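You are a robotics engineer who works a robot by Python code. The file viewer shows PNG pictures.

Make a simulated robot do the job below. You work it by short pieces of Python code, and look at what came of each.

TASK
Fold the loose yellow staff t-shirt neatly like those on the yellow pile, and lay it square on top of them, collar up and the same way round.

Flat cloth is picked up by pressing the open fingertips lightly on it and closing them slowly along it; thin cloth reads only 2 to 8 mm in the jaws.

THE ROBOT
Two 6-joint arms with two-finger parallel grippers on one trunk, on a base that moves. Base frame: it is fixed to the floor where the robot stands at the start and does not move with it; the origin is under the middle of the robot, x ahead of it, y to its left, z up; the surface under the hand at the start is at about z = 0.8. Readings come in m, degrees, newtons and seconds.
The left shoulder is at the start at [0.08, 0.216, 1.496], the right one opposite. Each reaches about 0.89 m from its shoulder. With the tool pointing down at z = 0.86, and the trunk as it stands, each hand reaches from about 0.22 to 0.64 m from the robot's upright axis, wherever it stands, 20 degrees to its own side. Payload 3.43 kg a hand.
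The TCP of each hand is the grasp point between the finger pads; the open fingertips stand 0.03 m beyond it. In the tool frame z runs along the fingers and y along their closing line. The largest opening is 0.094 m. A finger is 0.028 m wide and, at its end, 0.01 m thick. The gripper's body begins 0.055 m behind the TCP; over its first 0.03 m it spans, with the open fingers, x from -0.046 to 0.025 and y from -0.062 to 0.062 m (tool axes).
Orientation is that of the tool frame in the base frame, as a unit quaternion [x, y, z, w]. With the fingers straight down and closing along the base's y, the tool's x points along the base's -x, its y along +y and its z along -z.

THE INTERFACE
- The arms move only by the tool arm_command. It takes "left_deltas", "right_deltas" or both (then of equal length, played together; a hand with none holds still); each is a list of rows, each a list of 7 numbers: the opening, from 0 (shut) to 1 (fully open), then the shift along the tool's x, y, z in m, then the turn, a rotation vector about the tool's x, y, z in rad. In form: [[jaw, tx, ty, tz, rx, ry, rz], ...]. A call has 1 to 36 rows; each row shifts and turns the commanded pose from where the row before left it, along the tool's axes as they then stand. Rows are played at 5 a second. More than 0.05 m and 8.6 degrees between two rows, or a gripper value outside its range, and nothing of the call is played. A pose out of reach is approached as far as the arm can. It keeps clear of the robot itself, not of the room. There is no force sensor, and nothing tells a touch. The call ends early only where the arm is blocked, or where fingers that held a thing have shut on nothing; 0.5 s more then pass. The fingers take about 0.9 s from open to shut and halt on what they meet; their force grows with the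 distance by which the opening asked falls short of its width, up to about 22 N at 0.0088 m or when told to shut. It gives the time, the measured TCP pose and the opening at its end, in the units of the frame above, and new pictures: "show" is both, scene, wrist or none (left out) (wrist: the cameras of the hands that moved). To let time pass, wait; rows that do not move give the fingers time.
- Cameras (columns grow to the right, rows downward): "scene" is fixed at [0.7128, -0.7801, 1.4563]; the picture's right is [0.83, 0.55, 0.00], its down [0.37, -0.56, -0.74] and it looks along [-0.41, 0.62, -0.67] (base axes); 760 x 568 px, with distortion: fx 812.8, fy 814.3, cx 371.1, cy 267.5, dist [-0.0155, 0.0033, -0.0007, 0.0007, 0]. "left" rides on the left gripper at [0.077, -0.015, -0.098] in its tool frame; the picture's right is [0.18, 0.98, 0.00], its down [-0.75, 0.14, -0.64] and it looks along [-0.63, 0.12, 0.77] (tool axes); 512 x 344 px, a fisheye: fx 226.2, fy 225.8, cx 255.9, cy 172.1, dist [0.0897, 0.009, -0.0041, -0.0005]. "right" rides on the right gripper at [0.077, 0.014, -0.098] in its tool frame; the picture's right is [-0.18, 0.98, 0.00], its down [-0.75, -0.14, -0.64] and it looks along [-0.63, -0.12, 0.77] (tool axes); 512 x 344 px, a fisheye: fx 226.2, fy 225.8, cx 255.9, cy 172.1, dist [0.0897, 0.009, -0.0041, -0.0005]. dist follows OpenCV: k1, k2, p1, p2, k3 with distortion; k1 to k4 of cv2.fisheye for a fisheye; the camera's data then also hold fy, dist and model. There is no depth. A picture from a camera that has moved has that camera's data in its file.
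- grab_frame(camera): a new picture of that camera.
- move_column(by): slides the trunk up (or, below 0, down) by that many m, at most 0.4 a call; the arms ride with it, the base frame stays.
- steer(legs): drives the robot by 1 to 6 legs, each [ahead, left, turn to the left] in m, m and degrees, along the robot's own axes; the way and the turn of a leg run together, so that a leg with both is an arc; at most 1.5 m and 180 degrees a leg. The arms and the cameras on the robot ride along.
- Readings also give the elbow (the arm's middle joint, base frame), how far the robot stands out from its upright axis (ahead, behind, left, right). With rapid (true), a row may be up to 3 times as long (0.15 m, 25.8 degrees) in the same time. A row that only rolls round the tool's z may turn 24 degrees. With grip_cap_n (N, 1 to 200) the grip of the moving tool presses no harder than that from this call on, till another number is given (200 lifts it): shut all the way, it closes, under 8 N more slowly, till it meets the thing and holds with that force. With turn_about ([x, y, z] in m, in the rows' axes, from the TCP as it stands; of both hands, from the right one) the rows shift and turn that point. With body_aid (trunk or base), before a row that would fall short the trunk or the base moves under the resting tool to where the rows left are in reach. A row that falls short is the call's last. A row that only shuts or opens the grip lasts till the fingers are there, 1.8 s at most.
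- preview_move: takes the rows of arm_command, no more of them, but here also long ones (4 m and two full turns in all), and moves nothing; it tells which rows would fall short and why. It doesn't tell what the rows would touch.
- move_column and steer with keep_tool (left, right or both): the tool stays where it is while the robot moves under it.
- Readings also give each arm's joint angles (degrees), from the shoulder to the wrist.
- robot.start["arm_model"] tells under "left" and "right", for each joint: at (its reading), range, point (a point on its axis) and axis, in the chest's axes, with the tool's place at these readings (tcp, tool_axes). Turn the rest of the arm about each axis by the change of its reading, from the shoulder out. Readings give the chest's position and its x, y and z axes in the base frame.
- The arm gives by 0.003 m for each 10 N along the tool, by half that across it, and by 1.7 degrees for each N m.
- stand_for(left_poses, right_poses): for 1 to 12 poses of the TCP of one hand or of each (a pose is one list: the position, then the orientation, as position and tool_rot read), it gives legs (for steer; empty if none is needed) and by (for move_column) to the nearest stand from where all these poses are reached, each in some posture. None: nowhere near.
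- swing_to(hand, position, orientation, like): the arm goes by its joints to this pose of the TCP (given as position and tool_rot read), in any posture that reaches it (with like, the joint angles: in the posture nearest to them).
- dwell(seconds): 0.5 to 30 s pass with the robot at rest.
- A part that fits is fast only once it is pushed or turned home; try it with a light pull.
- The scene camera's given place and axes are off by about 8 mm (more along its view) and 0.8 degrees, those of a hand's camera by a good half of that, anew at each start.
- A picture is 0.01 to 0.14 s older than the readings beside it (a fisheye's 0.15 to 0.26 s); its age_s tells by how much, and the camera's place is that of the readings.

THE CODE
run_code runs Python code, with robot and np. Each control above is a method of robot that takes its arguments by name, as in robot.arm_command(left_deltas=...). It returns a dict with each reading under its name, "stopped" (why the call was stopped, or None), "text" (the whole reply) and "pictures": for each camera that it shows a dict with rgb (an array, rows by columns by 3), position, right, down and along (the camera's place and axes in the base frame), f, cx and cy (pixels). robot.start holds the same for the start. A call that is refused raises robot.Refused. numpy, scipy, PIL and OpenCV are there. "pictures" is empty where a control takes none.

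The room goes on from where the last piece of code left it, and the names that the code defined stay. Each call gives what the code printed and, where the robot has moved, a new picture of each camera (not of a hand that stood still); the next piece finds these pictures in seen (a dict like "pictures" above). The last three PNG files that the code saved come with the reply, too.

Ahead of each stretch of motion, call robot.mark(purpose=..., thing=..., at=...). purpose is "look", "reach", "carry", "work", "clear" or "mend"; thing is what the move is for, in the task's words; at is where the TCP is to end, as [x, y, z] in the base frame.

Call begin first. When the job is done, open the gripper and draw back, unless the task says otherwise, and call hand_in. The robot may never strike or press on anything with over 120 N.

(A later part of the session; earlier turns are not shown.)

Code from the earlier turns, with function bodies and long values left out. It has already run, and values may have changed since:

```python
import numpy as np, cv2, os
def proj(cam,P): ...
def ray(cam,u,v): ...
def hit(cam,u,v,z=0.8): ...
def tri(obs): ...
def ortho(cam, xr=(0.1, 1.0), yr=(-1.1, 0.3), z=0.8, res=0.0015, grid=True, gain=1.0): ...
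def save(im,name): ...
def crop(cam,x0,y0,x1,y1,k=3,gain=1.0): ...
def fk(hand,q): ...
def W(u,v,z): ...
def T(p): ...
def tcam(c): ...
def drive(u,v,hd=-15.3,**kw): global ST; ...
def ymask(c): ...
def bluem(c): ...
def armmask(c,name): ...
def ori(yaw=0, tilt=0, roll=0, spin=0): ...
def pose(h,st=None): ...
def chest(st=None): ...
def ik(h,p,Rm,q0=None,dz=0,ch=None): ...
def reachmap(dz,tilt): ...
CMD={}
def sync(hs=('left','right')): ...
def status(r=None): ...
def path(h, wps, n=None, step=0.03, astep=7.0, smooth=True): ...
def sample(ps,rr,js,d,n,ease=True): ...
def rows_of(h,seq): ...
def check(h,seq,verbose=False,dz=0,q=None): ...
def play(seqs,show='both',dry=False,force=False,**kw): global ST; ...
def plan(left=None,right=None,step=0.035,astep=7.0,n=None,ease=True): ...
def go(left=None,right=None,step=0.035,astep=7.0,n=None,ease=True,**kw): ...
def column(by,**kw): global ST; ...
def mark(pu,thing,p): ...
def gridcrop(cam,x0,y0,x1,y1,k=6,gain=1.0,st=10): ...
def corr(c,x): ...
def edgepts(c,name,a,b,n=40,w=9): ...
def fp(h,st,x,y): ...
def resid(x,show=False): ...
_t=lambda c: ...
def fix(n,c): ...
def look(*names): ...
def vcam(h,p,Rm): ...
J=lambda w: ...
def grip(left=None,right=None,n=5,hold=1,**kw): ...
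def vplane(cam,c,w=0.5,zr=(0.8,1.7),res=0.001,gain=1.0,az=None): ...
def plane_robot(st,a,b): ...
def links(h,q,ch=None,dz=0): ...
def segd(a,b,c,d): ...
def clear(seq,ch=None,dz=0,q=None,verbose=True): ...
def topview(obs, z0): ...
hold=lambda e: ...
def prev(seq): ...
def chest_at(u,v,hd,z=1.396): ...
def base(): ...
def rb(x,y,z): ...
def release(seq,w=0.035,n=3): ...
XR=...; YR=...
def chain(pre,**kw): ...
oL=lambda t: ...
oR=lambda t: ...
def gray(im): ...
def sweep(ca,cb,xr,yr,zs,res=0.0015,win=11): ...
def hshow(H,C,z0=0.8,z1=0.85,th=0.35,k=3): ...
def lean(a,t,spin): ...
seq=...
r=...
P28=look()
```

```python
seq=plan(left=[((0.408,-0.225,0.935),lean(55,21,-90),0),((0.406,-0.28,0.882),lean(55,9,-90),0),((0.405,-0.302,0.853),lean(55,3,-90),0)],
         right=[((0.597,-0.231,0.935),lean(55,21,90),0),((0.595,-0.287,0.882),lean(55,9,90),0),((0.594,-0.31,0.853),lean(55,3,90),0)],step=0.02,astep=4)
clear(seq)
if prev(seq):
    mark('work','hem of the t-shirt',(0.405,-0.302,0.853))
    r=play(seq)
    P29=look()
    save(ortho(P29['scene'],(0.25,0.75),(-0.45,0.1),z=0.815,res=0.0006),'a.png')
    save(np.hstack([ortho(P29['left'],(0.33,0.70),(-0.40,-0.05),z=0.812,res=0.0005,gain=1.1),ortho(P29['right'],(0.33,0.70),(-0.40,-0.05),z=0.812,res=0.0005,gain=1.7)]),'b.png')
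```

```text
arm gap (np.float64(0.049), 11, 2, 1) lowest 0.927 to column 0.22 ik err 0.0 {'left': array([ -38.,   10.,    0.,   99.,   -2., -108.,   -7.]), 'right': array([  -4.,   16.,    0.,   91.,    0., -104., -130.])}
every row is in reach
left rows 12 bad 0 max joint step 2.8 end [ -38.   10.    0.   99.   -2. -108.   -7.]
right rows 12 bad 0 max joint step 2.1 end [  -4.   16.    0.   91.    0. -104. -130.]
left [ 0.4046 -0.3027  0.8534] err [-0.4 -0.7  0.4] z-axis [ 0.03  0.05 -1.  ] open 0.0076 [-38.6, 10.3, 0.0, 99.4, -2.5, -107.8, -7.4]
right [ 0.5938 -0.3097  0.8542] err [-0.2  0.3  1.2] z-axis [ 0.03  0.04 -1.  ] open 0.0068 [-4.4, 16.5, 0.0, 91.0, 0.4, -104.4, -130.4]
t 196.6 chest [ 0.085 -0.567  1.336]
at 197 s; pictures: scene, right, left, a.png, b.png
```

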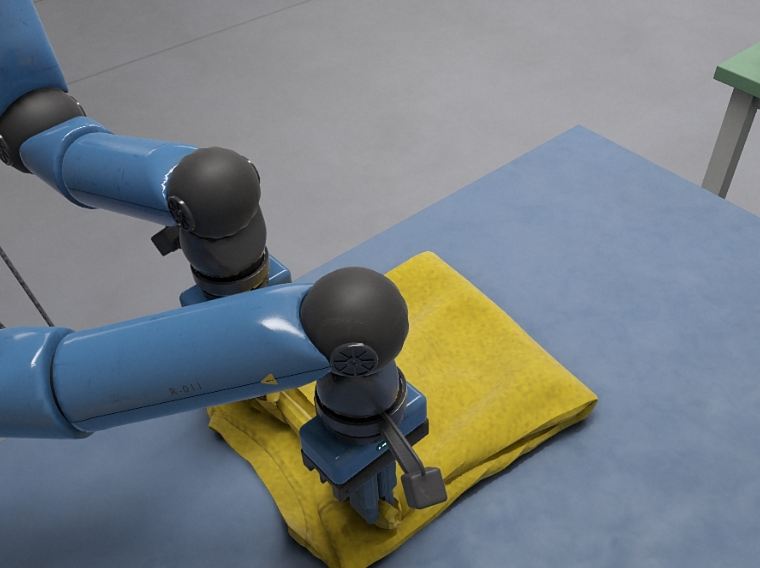

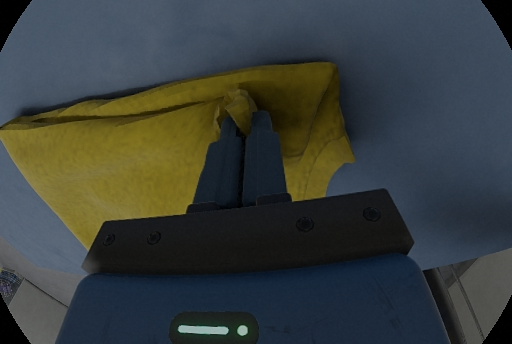

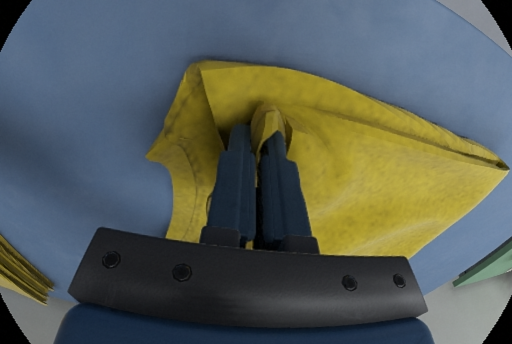

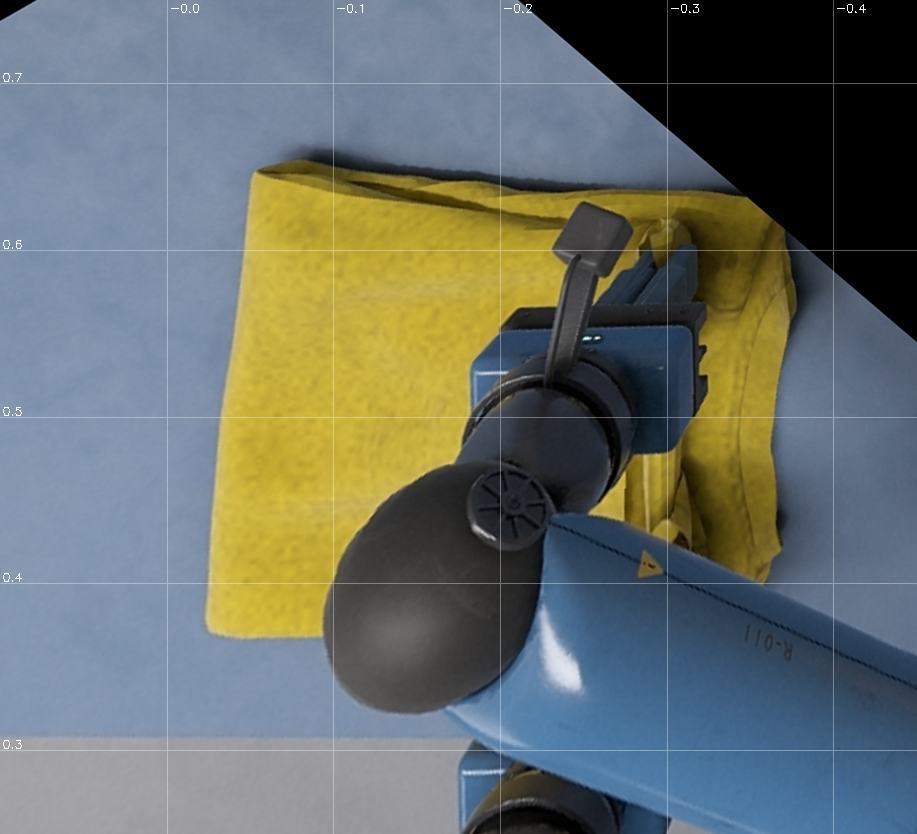

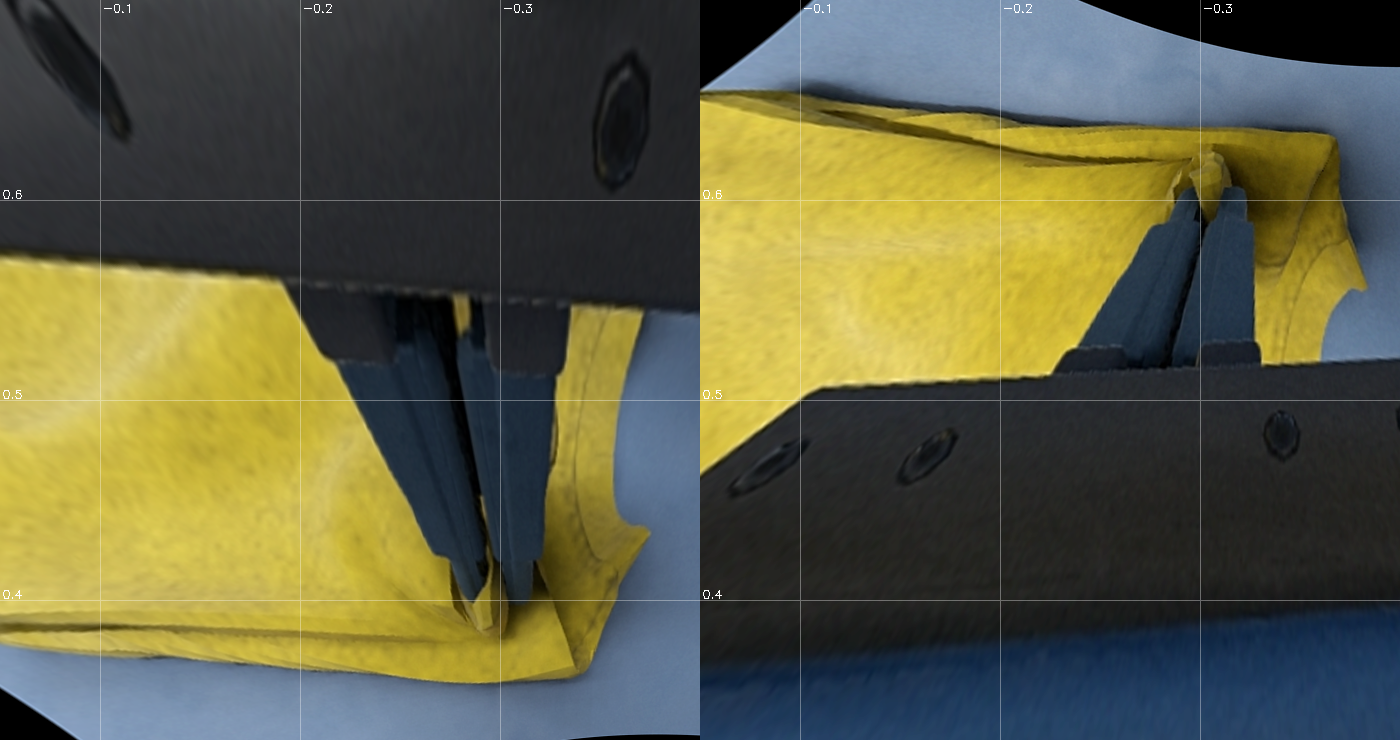

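```python
seq=plan(left=[((0.403,-0.309,0.882),lean(55,6,-90),0),((0.402,-0.322,0.872),lean(55,4,-90),0),((0.402,-0.324,0.851),lean(55,2,-90),0)],
         right=[((0.593,-0.318,0.882),lean(55,6,90),0),((0.593,-0.332,0.872),lean(55,4,90),0),((0.593,-0.334,0.851),lean(55,2,90),0)],step=0.014,astep=4)
clear(seq)
if prev(seq):
    mark('work','hem of the t-shirt',(0.402,-0.324,0.851))
    r=play(seq)
    P30=look()
    save(ortho(P30['scene'],(0.25,0.75),(-0.45,0.1),z=0.815,res=0.0006),'a.png')
    save(np.hstack([ortho(P30['left'],(0.33,0.70),(-0.42,-0.07),z=0.808,res=0.0005,gain=1.1),ortho(P30['right'],(0.33,0.70),(-0.42,-0.07),z=0.808,res=0.0005,gain=1.7)]),'b.png')
```

```text
arm gap (np.float64(0.048), 3, 2, 1) lowest 0.925 to column 0.215 ik err 0.0 {'left': array([ -41.,   10.,    0.,   99.,   -2., -108.,   -5.]), 'right': array([  -3.,   14.,    0.,   94.,    0., -106., -132.])}
every row is in reach
left rows 6 bad 0 max joint step 2.6 end [ -41.   10.    0.   99.   -2. -108.   -5.]
right rows 6 bad 0 max joint step 3.5 end [  -3.   14.    0.   94.    0. -106. -132.]
left [ 0.4016 -0.3245  0.8516] err [-0.4 -0.5  0.6] z-axis [ 0.02  0.03 -1.  ] open 0.0072 [-41.1, 9.9, 0.0, 99.6, -1.6, -108.3, -4.6]
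right [ 0.5929 -0.335   0.8524] err [-0.1 -1.   1.4] z-axis [ 0.02  0.03 -1.  ] open 0.0065 [-2.5, 14.1, 0.0, 94.1, 0.2, -106.2, -132.3]
t 202.4 chest [ 0.084 -0.568  1.336]
at 203 s; pictures: scene, right, left, a.png, b.png
```

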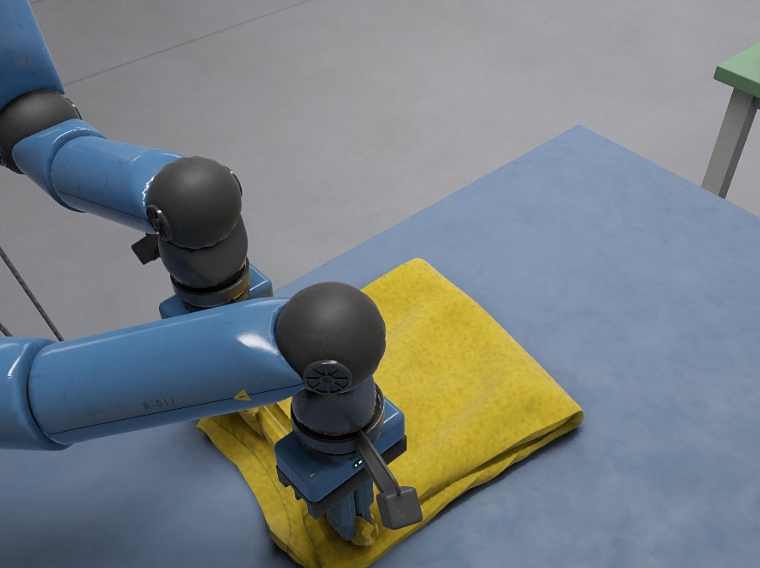

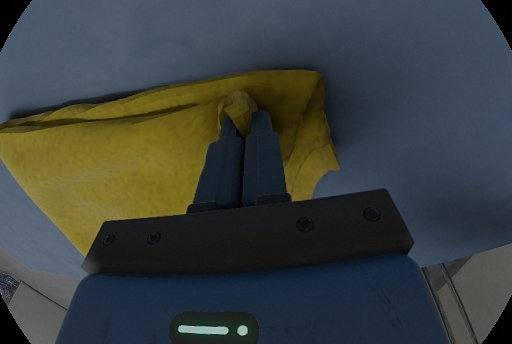

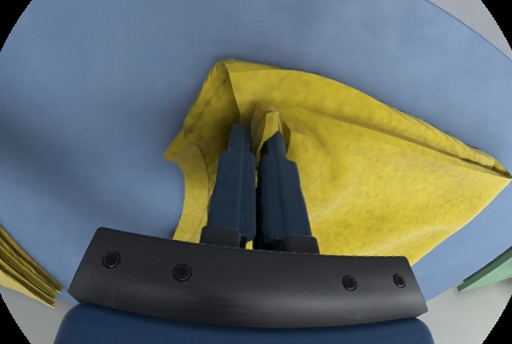

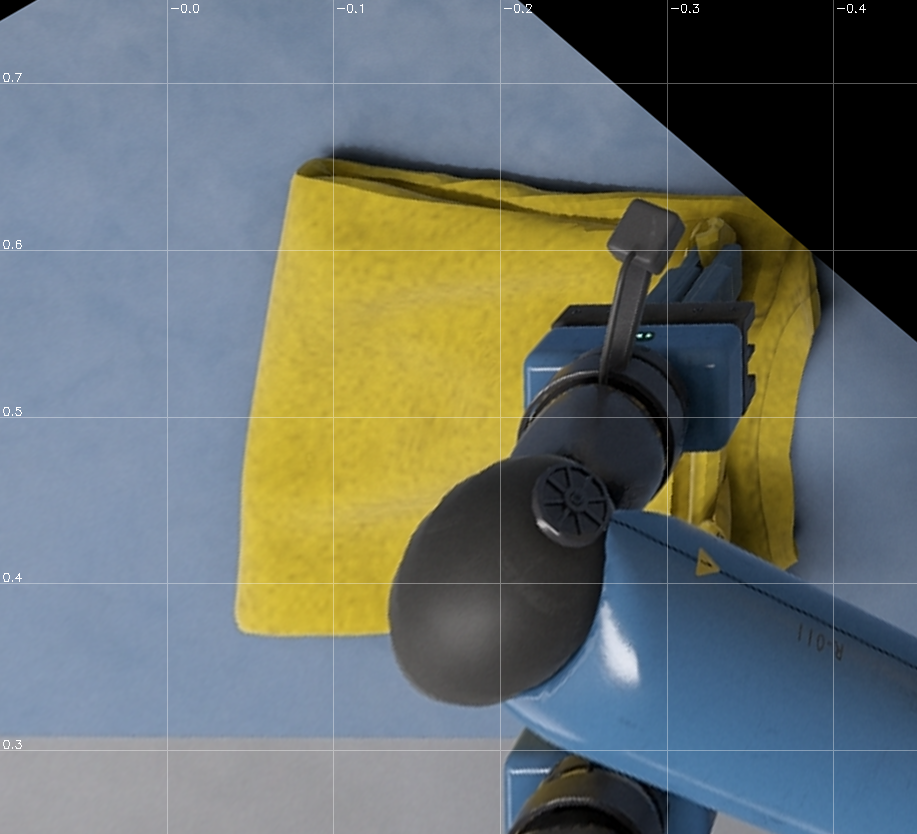

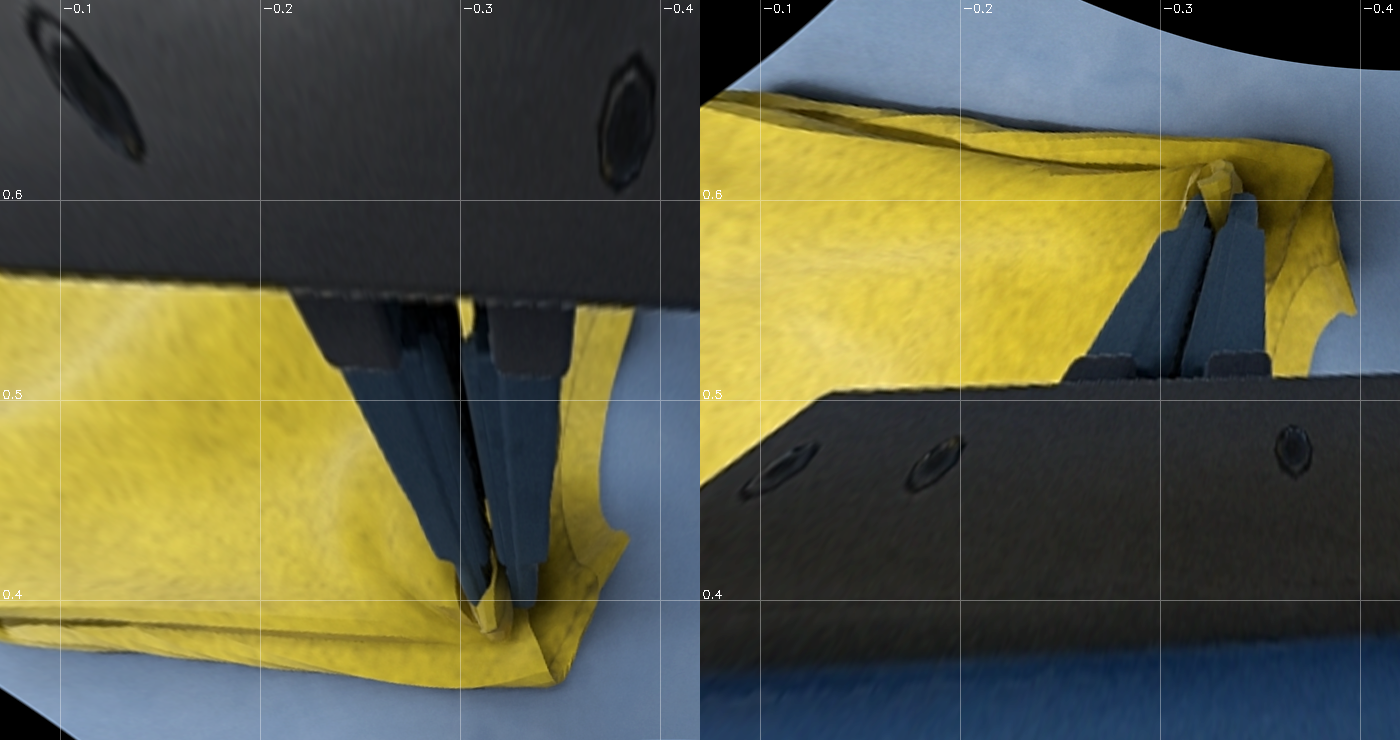

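```python
pl,pr=CMD['left'][0],CMD['right'][0];AL,AR=CMD['left'][1],CMD['right'][1]
offs=[([0,-0.002,0.001],0.012),([0,-0.008,0.002],0.022),([0,-0.018,0.002],0.026),([0,-0.03,0.002],0.026),([0,-0.04,0.006],0.026),([0,-0.042,0.022],0.035),([0,-0.034,0.038],0.055),([0,-0.03,0.042],0.07)]
seq={'left':[(pl+o,AL,J(w)) for o,w in offs],'right':[(pr+o,AR,J(w)) for o,w in offs]}
for h,sp in(('left',-90),('right',90)):
    for i,t in((5,3),(6,5),(7,6)): seq[h][i]=(seq[h][i][0],lean(50,t,sp),seq[h][i][2])
clear(seq)
if prev(seq):
    mark('reach','open end of the folded t-shirt',pl+offs[-1][0])
    r=play(seq)
    P31=look()
    save(ortho(P31['scene'],(0.25,0.75),(-0.45,0.1),z=0.815,res=0.0006),'a.png')
    save(np.hstack([ortho(P31['left'],(0.33,0.70),(-0.44,-0.09),z=0.81,res=0.0005,gain=1.1),ortho(P31['right'],(0.33,0.70),(-0.44,-0.09),z=0.81,res=0.0005,gain=1.7)]),'b.png')
```

```text
arm gap (np.float64(0.039), 5, 2, 1) lowest 0.926 to column 0.205 ik err 0.0 {'left': array([ -47.,   10.,    0.,  107.,   -5., -113.,   -1.]), 'right': array([   0.,   10.,    0.,  106.,    1., -111., -135.])}
every row is in reach
left rows 8 bad 0 max joint step 2.8 end [ -47.   10.    0.  107.   -5. -113.   -1.]
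right rows 8 bad 0 max joint step 3.1 end [   0.   10.    0.  106.    1. -111. -135.]
left [ 0.4014 -0.3542  0.8935] err [-0.6 -0.2  0.5] z-axis [ 0.07  0.08 -0.99] open 0.0695 [-46.9, 10.0, 0.0, 107.2, -5.3, -113.3, -0.6]
right [ 0.5936 -0.3647  0.8929] err [ 0.6 -0.7 -0.1] z-axis [ 0.06  0.08 -0.99] open 0.0699 [0.5, 10.5, 0.0, 106.4, 0.8, -111.2, -135.1]
t 205.5 chest [ 0.085 -0.567  1.336]
at 206 s; pictures: scene, right, left, a.png, b.png
```

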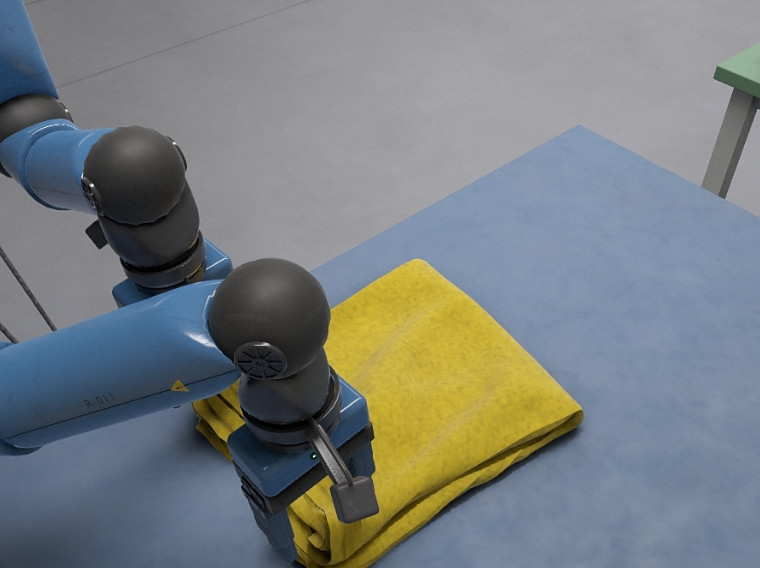

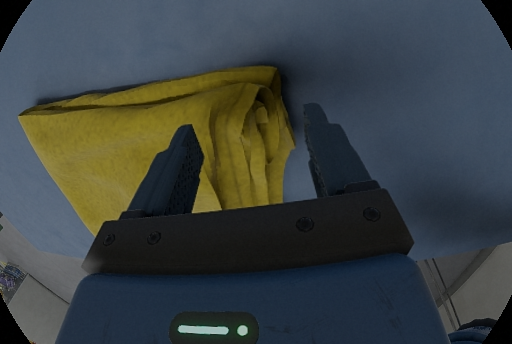

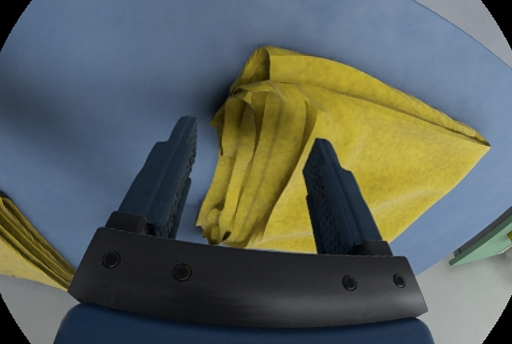

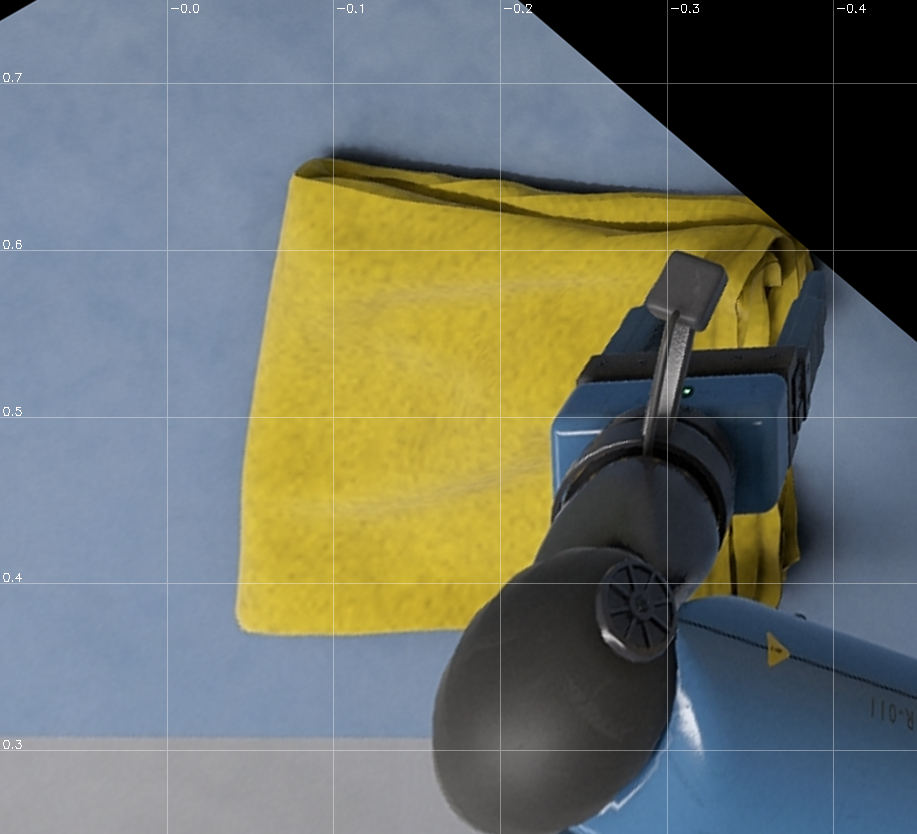

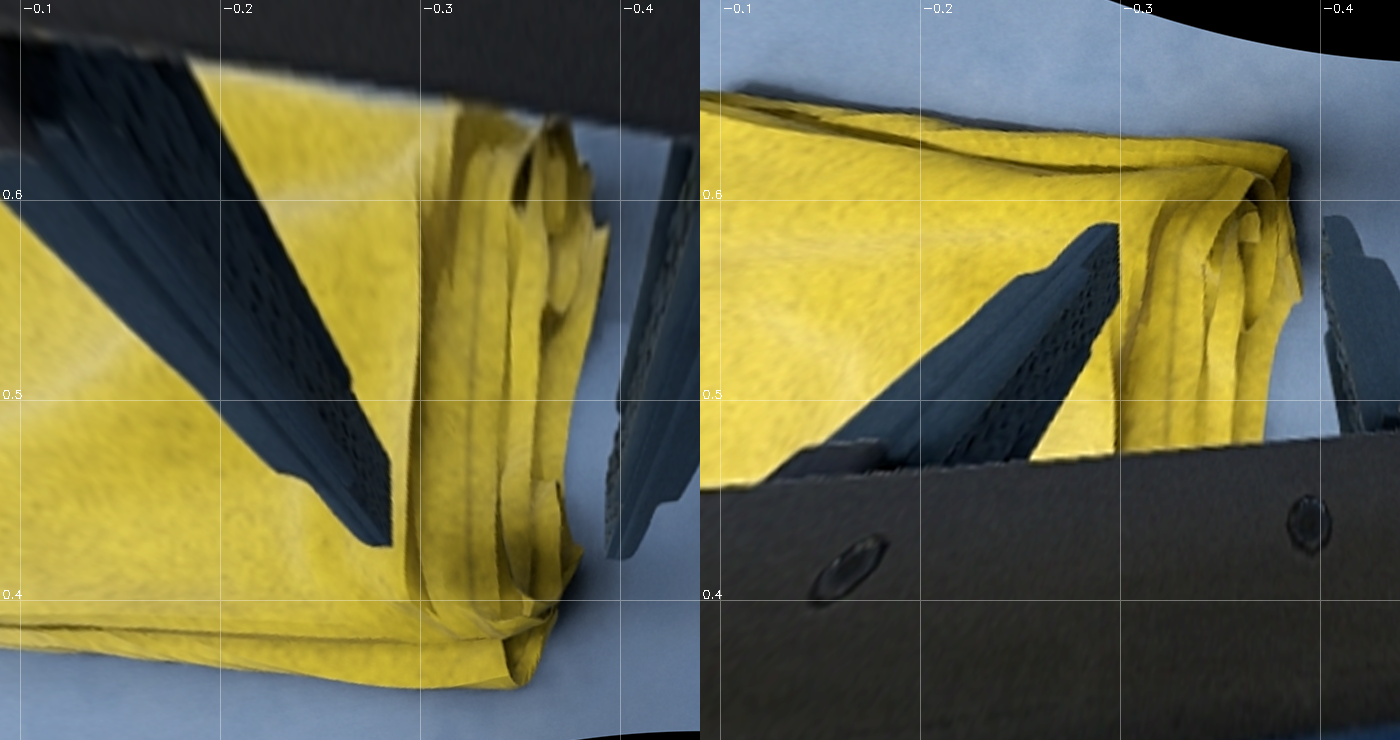

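```python
mark('reach','open end of the folded t-shirt',(0.398,-0.356,0.835))
r=drive(0.08,-0.645,hd=-15.3+45,keep_tool='both');sync();status()
YW=86
def scoop(m,w,t,sp):
    Rm=ori(YW,t,0,sp);zm=0.8003+(w/2+0.007)*np.sin(np.radians(t))
    return (np.array([m[0],m[1],zm])-0.03*Rm[:,2],Rm,J(w))
ML,MR=(0.398,-0.352),(0.588,-0.366)
a,b=scoop(ML,0.067,7,-90),scoop(MR,0.069,7,90)
seq=plan(left=[(a[0]+[0,0,0.03],a[1],a[2]),a],right=[(b[0]+[0,0,0.03],b[1],b[2]),b],step=0.015,astep=3)
clear(seq)
if prev(seq): r=play(seq)
```

```text
[-0.0572 -0.053 ] -0.3000000000000007 None [-0.0928, -0.6398, 29.3]
left [ 0.4    -0.3536  0.8936] err [0. 0. 0.] z-axis [ 0.07  0.08 -0.99] open 0.0695 [-35.6, 11.1, 0.0, 105.7, -4.3, -112.2, -11.0]
right [ 0.5917 -0.3636  0.8928] err [0. 0. 0.] z-axis [ 0.06  0.08 -0.99] open 0.0699 [-6.5, 19.5, 0.0, 93.5, 0.0, -107.1, -128.7]
t 207.8 chest [ 0.081 -0.644  1.336]
arm gap (np.float64(0.054), 3, 2, 1) lowest 0.91 to column 0.222 ik err 0.0 {'left': array([ -37.,   10.,    0.,   96.,   -7., -105.,  -13.]), 'right': array([  -5.,   17.,    0.,   87.,    4.,  -98., -126.])}
every row is in reach
left rows 6 bad 0 max joint step 2.3 end [ -37.   10.    0.   96.   -7. -105.  -13.]
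right rows 6 bad 0 max joint step 2.0 end [  -5.   17.    0.   87.    4.  -98. -126.]
left [ 0.3972 -0.356   0.8359] err [-0.5 -0.4  0.9] z-axis [ 0.01  0.12 -0.99] open 0.0669 [-37.2, 9.9, 0.0, 96.5, -7.2, -104.8, -13.8]
right [ 0.5874 -0.3701  0.8368] err [-0.4 -0.5  1.7] z-axis [ 0.01  0.13 -0.99] open 0.0699 [-4.6, 16.6, 0.0, 87.4, 4.3, -98.2, -125.9]
t 209.4 chest [ 0.08  -0.646  1.336]
at 210 s; pictures: scene, right, left
```

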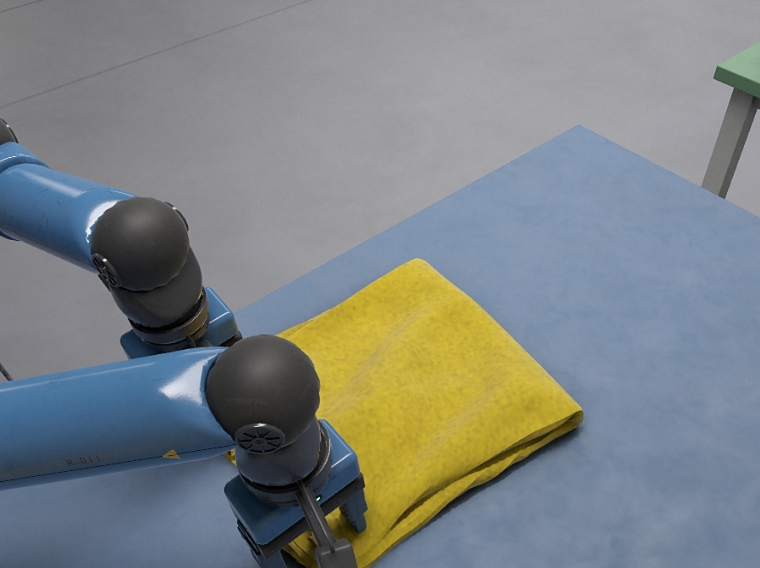

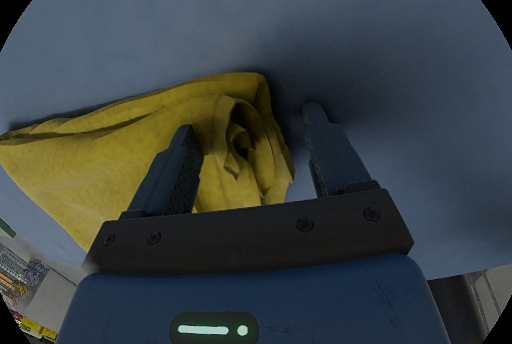

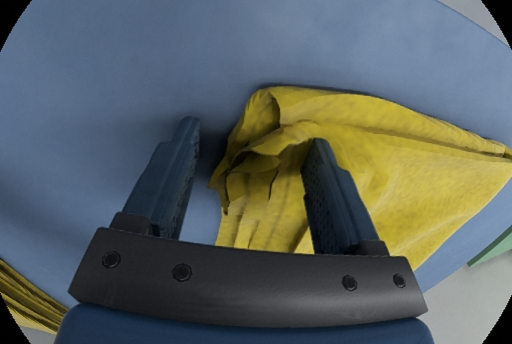

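```python
seq={'left':[],'right':[]}
for h,m,w0,sp in(('left',ML,0.067,-90),('right',MR,0.069,90)):
    for f in np.r_[np.linspace(0,1,10)[1:],1,1]:
        w=w0*(1-f);t=7+8*f**1.3
        p,Rm,_=scoop((m[0]+0.001*f,m[1]+0.012*f),max(w,0.012),t,sp);seq[h].append((p,Rm,J(w)))
clear(seq)
mark('work','open end of the folded t-shirt',seq['left'][-1][0])
r=play(seq)
P32=look()
save(np.hstack([crop(P32['left'],150,50,370,250,3.5,1.1),crop(P32['right'],140,30,360,230,3.5,1.8)]),'a.png')
```

```text
arm gap (np.float64(0.051), 10, 2, 1) lowest 0.905 to column 0.218 ik err 0.0 {'left': array([ -40.,    9.,    0.,   96.,  -15., -102.,  -13.]), 'right': array([  -3.,   14.,    0.,   89.,    9.,  -91., -127.])}
left rows 11 bad 0 max joint step 1.2 end [ -40.    9.    0.   96.  -15. -102.  -13.]
right rows 11 bad 0 max joint step 0.9 end [  -3.   14.    0.   89.    9.  -91. -127.]
left [ 0.3981 -0.3497  0.8366] err [-0.4 -2.   4. ] z-axis [ 0.02  0.26 -0.97] open 0.0091 [-40.1, 9.4, 0.0, 96.1, -15.4, -102.7, -12.6]
right [ 0.5882 -0.3631  0.839 ] err [-0.3 -1.3  6.4] z-axis [ 0.02  0.27 -0.96] open 0.0110 [-2.9, 13.8, 0.0, 90.5, 9.6, -91.8, -127.0]
t 212.1 chest [ 0.079 -0.647  1.336]
at 212 s; pictures: scene, right, left, a.png
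```

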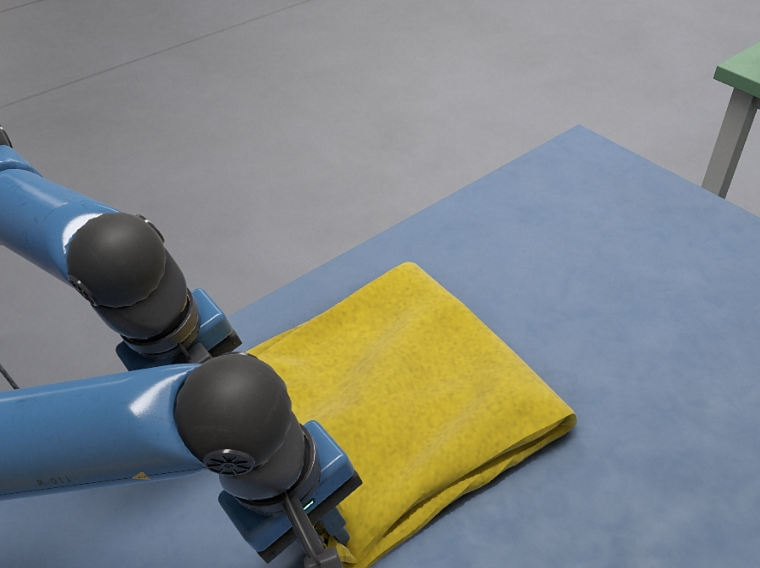

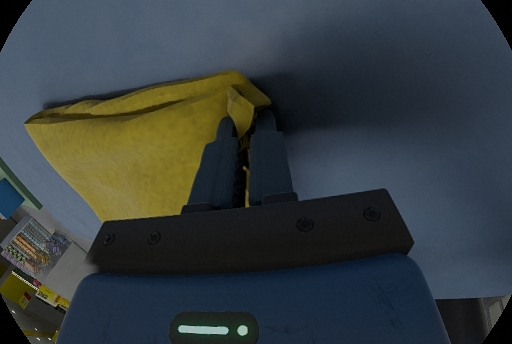

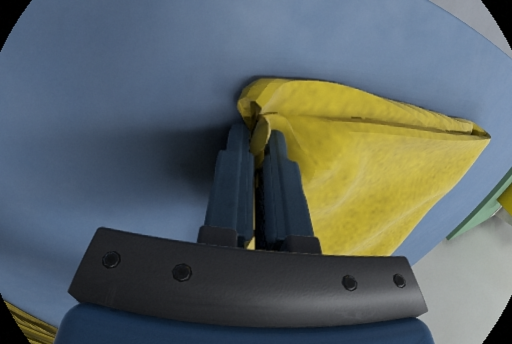

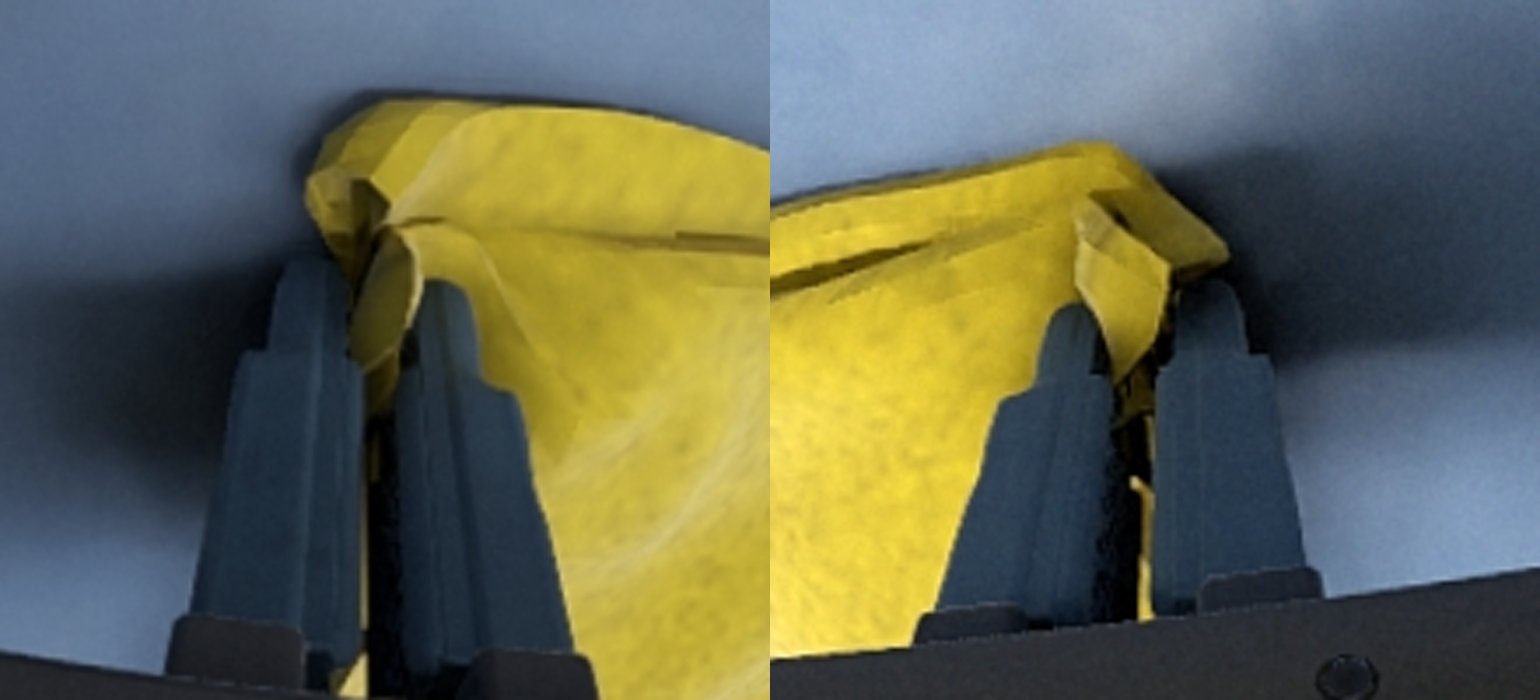

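```python
pl,pr=CMD['left'][0],CMD['right'][0]
seq=plan(left=[(pl+[0,0.003,0.03],ori(YW,15,0,-90),0),(pl+[0.001,0.012,0.075],lean(70,19,-94),0)],right=[(pr+[0,0.003,0.03],ori(YW,15,0,90),0),(pr+[0.001,0.012,0.075],lean(70,19,86),0)],step=0.016,astep=4)
clear(seq)
mark('carry','folded t-shirt',pl+[0,0.012,0.075])
if prev(seq):
    r=play(seq)
    P33=look()
    save(np.hstack([crop(P33['left'],150,30,400,250,3.2,1.1),crop(P33['right'],110,10,360,230,3.2,1.8)]),'a.png')
```

```text
arm gap (np.float64(0.051), 0, 2, 1) lowest 0.914 to column 0.219 ik err 0.0 {'left': array([ -39.,   10.,    0.,  108.,  -18., -109.,  -17.]), 'right': array([  -5.,   15.,    0.,  100.,    7.,  -98., -124.])}
every row is in reach
left rows 6 bad 0 max joint step 3.0 end [ -39.   10.    0.  108.  -18. -109.  -17.]
right rows 6 bad 0 max joint step 2.7 end [  -5.   15.    0.  100.    7.  -98. -124.]
left [ 0.399  -0.3358  0.9074] err [-0.5 -0.1 -0.2] z-axis [ 0.11  0.31 -0.94] open 0.0080 [-39.5, 9.3, 0.0, 108.8, -18.4, -108.9, -16.9]
right [ 0.5896 -0.35    0.908 ] err [ 0.1 -0.3  0.4] z-axis [ 0.11  0.31 -0.94] open 0.0087 [-5.0, 14.9, 0.0, 101.3, 6.7, -98.1, -124.5]
t 214.6 chest [ 0.081 -0.645  1.336]
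at 215 s; pictures: scene, right, left, a.png
```

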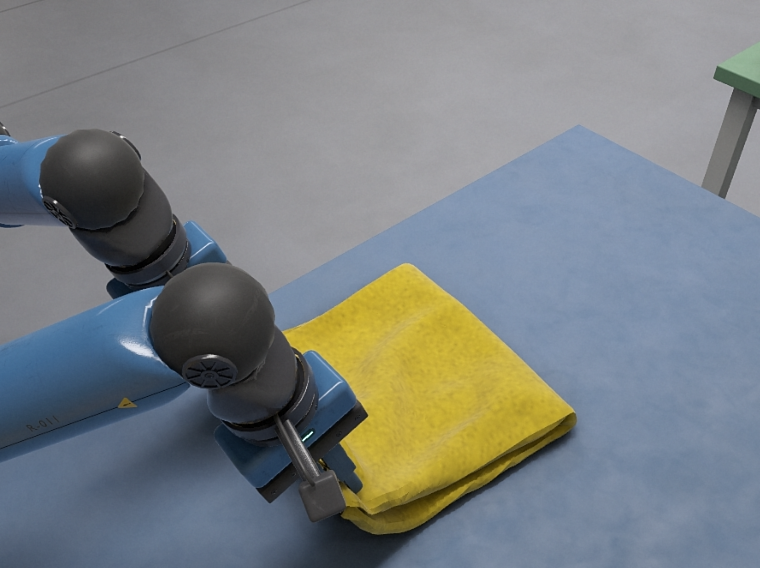

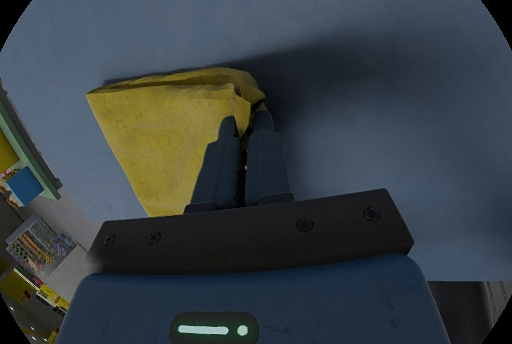

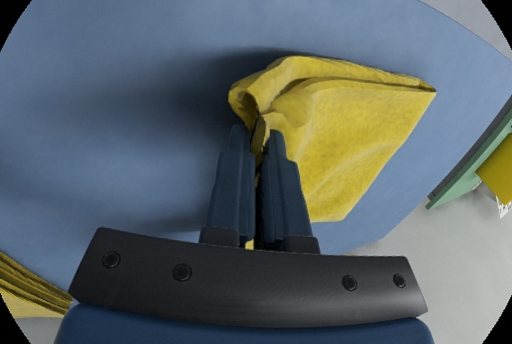

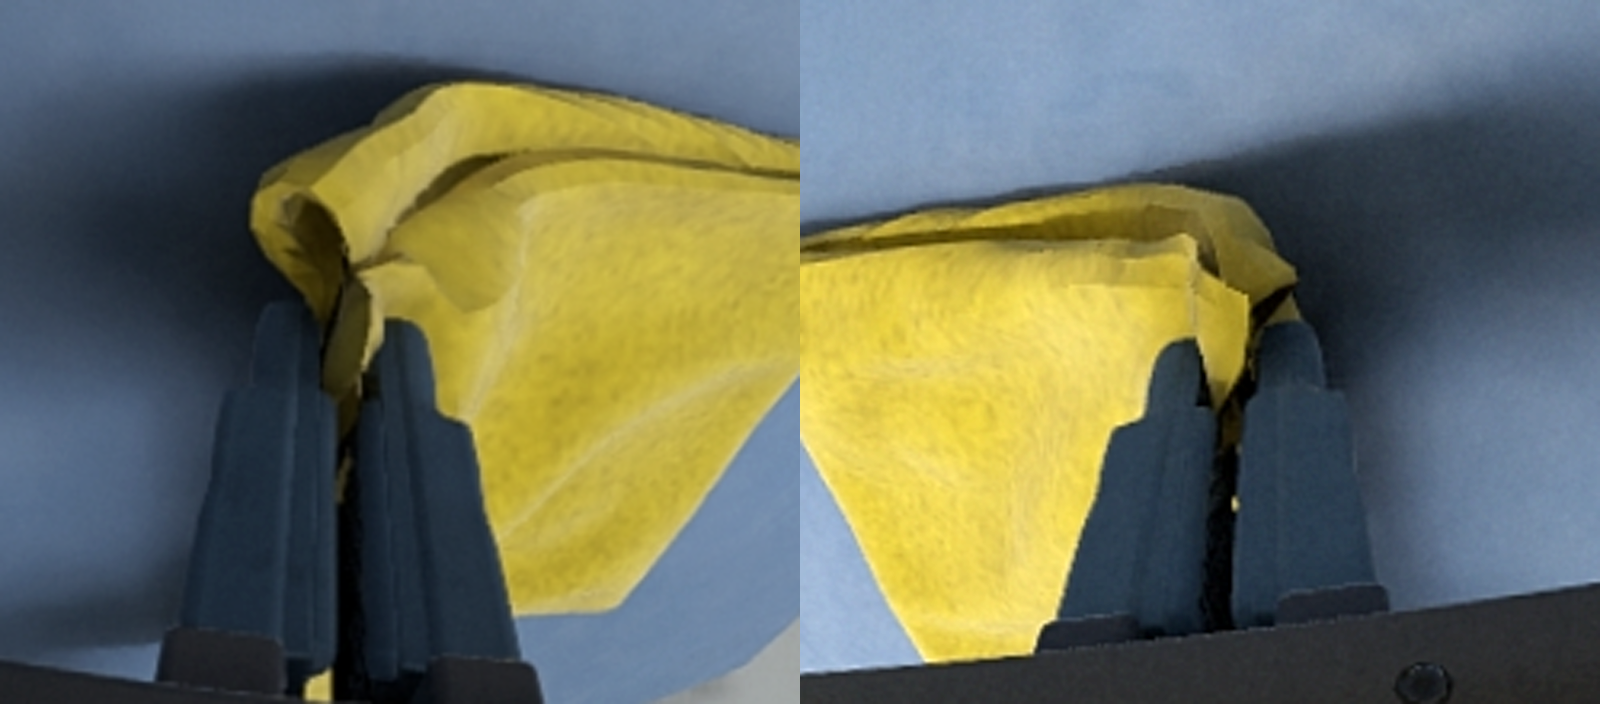

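```python
mark('carry','folded t-shirt',rb(0.475,0.095,1.215))
column(0.16)
hd=base()[1]
pl,pr=CMD['left'][0],CMD['right'][0]
seq=plan(left=[(pl+[0.0,0.025,0.07],ori(78,27,0,-86),0),(rb(0.46,0.055,1.195),ori(hd+17,35,0,-88),0),(rb(0.475,0.095,1.215),ori(hd,38,0,-90),0)],
         right=[(pr+[-0.002,0.012,0.07],ori(78,27,0,94),0),(rb(0.52,-0.125,1.195),ori(hd+17,35,0,92),0),(rb(0.475,-0.095,1.215),ori(hd,38,0,90),0)],step=0.022,astep=4)
tip=lambda e:e[0]+0.03*e[1][:,2]
print([round(float(np.linalg.norm(tip(a)-tip(b))),3) for a,b in zip(seq['left'],seq['right'])])
clear(seq)
if prev(seq): r=play(seq)
```

```text
left [ 0.399  -0.336   1.0667] err [0. 0. 0.] z-axis [ 0.11  0.31 -0.94] open 0.0080 [-39.5, 9.3, 0.0, 108.7, -18.4, -108.8, -16.8]
right [ 0.589  -0.35    1.0666] err [0. 0. 0.] z-axis [ 0.11  0.31 -0.94] open 0.0087 [-5.1, 14.8, 0.0, 101.2, 6.6, -98.0, -124.4]
t 217.7 chest [ 0.081 -0.645  1.496]
[0.191, 0.19, 0.19, 0.19, 0.19, 0.19, 0.19, 0.19, 0.19, 0.189, 0.189, 0.189, 0.19, 0.19, 0.19]
arm gap (np.float64(0.058), 0, 2, 1) lowest 1.086 to column 0.218 ik err 4.3 {'left': array([ -24.,    7.,    0.,  137.,  -15., -108.,  -76.]), 'right': array([ -24.,    7.,    0.,  137.,  -16., -108.,  -75.])}
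left hand would fall short: row 4 (row 4: joint 5 at its end (1 is at the shoulder); short by 0.01 m and 1.0 degrees; another posture of the arm reaches the last pose; with body_aid the robot looks for a place from which the rows are in reach)
at 218 s; pictures: scene, right, left
```

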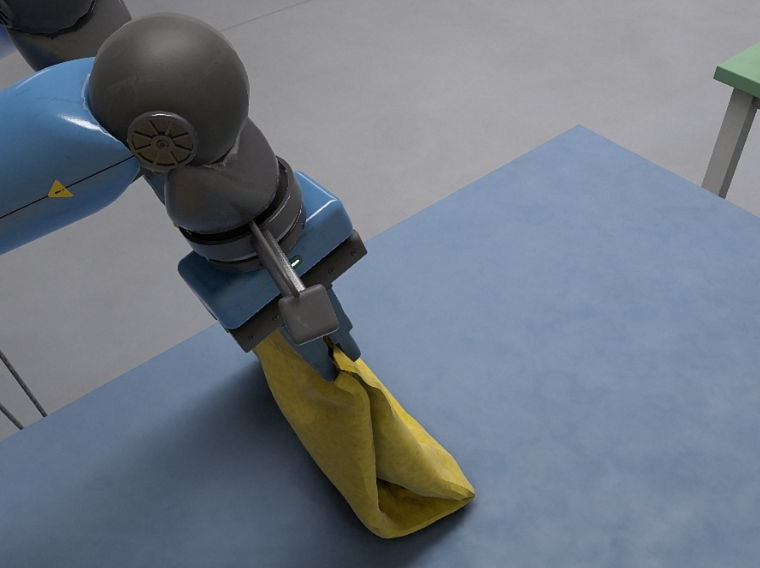

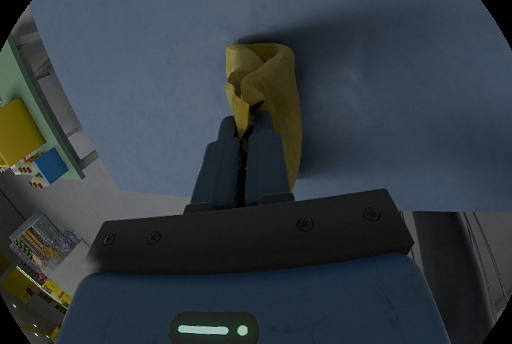

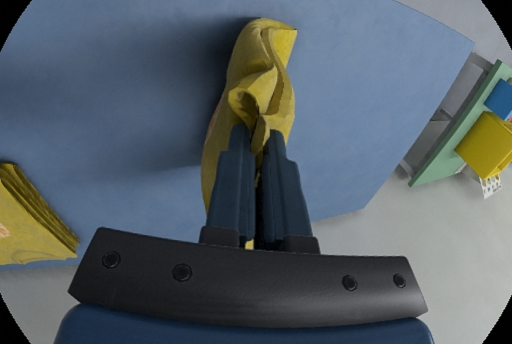

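```python
seq=plan(left=[(pl+[0.0,0.03,0.065],ori(74,33,0,-82),0),(rb(0.47,0.055,1.19),ori(hd+15,39,0,-86),0),(rb(0.48,0.095,1.212),ori(hd,40,0,-90),0)],
         right=[(pr+[-0.002,0.017,0.065],ori(74,33,0,98),0),(rb(0.53,-0.125,1.19),ori(hd+15,39,0,94),0),(rb(0.48,-0.095,1.212),ori(hd,40,0,90),0)],step=0.022,astep=4)
clear(seq)
if prev(seq): r=play(seq)
```

```text
arm gap (np.float64(0.058), 0, 2, 1) lowest 1.084 to column 0.216 ik err 0.0 {'left': array([ -24.,    6.,    0.,  137.,  -15., -105.,  -76.]), 'right': array([ -24.,    6.,    0.,  137.,  -16., -105.,  -75.])}
every row is in reach
left rows 14 bad 0 max joint step 5.5 end [ -24.    6.    0.  137.  -15. -105.  -76.]
right rows 14 bad 0 max joint step 4.9 end [ -24.    6.    0.  137.  -16. -105.  -75.]
left [ 0.3536 -0.2362  1.2128] err [-0.8  1.   0.8] z-axis [ 0.46  0.45 -0.76] open 0.0076 [-23.5, 5.7, 0.0, 137.2, -15.2, -104.5, -75.3]
right [ 0.4871 -0.3719  1.2128] err [-0.7  0.5  0.8] z-axis [ 0.46  0.45 -0.77] open 0.0087 [-24.7, 6.0, 0.0, 136.8, -16.5, -105.0, -74.4]
t 225.1 chest [ 0.08  -0.645  1.496]
at 225 s; pictures: scene, right, left
```

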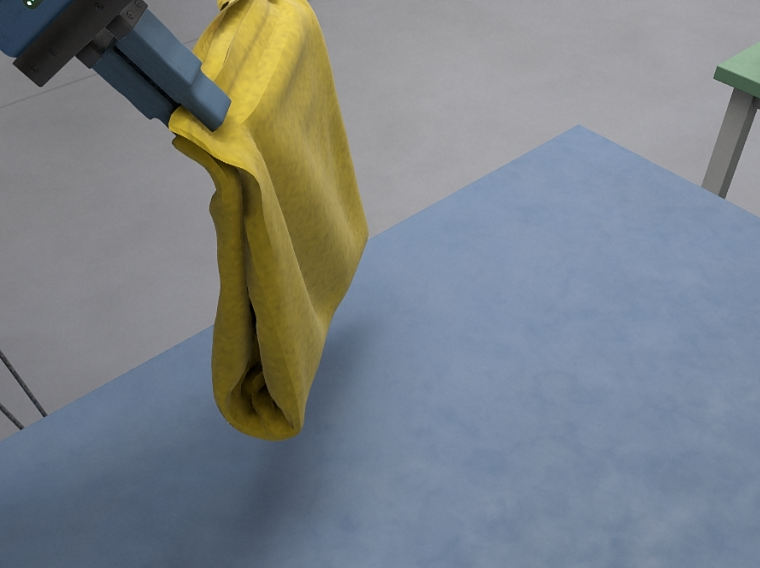

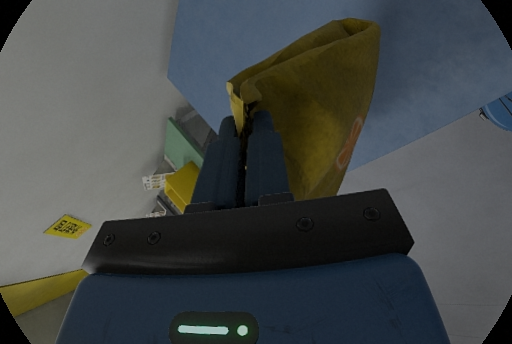

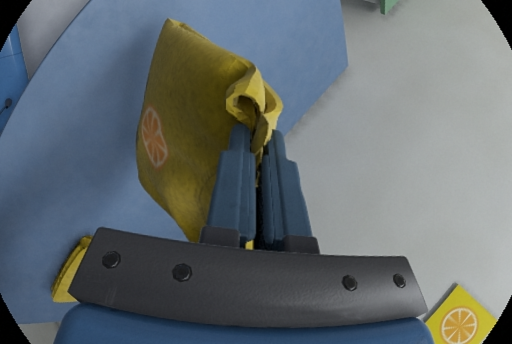

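```python
P34=look()
save(np.hstack([gridcrop(P34['scene'],190,330,330,460,4,1.2,20),gridcrop(P34['right'],290,0,400,104,5,2,20)]),'a.png')
pb,e=tri([(P34['scene'],268,439),(P34['right'],352,19)]);print('bottom right',pb,e)
pb2,e=tri([(P34['scene'],368,238),(P34['left'],168,18)]);print('bottom left',pb2,e)
if min(pb[2],pb2[2])>0.875:
    mark('carry','folded t-shirt',(0.575,-0.675,1.212))
    r=drive(0.095,-0.765,hd=-15.3);sync();status()
```

```text
bottom right [ 0.5475 -0.3728  0.932 ] [0.002768942818353503, 0.0027689428183534674]
bottom left [ 0.3859 -0.1453  0.904 ] [0.009707818585823742, 0.009707818585823862]
[-0.0331 -0.123 ] -44.6 None [-0.1126, -0.7658, -15.8]
left [ 0.5779 -0.6737  1.2124] err [0. 0. 0.] z-axis [ 0.64 -0.01 -0.76] open 0.0072 [-23.3, 5.7, 0.0, 137.2, -14.9, -104.6, -75.7]
right [ 0.5753 -0.8646  1.2133] err [0. 0. 0.] z-axis [ 0.64 -0.01 -0.77] open 0.0084 [-24.6, 6.1, 0.0, 136.8, -16.3, -105.1, -74.5]
t 228.7 chest [ 0.095 -0.766  1.496]
at 229 s; pictures: scene, right, left, a.png
```

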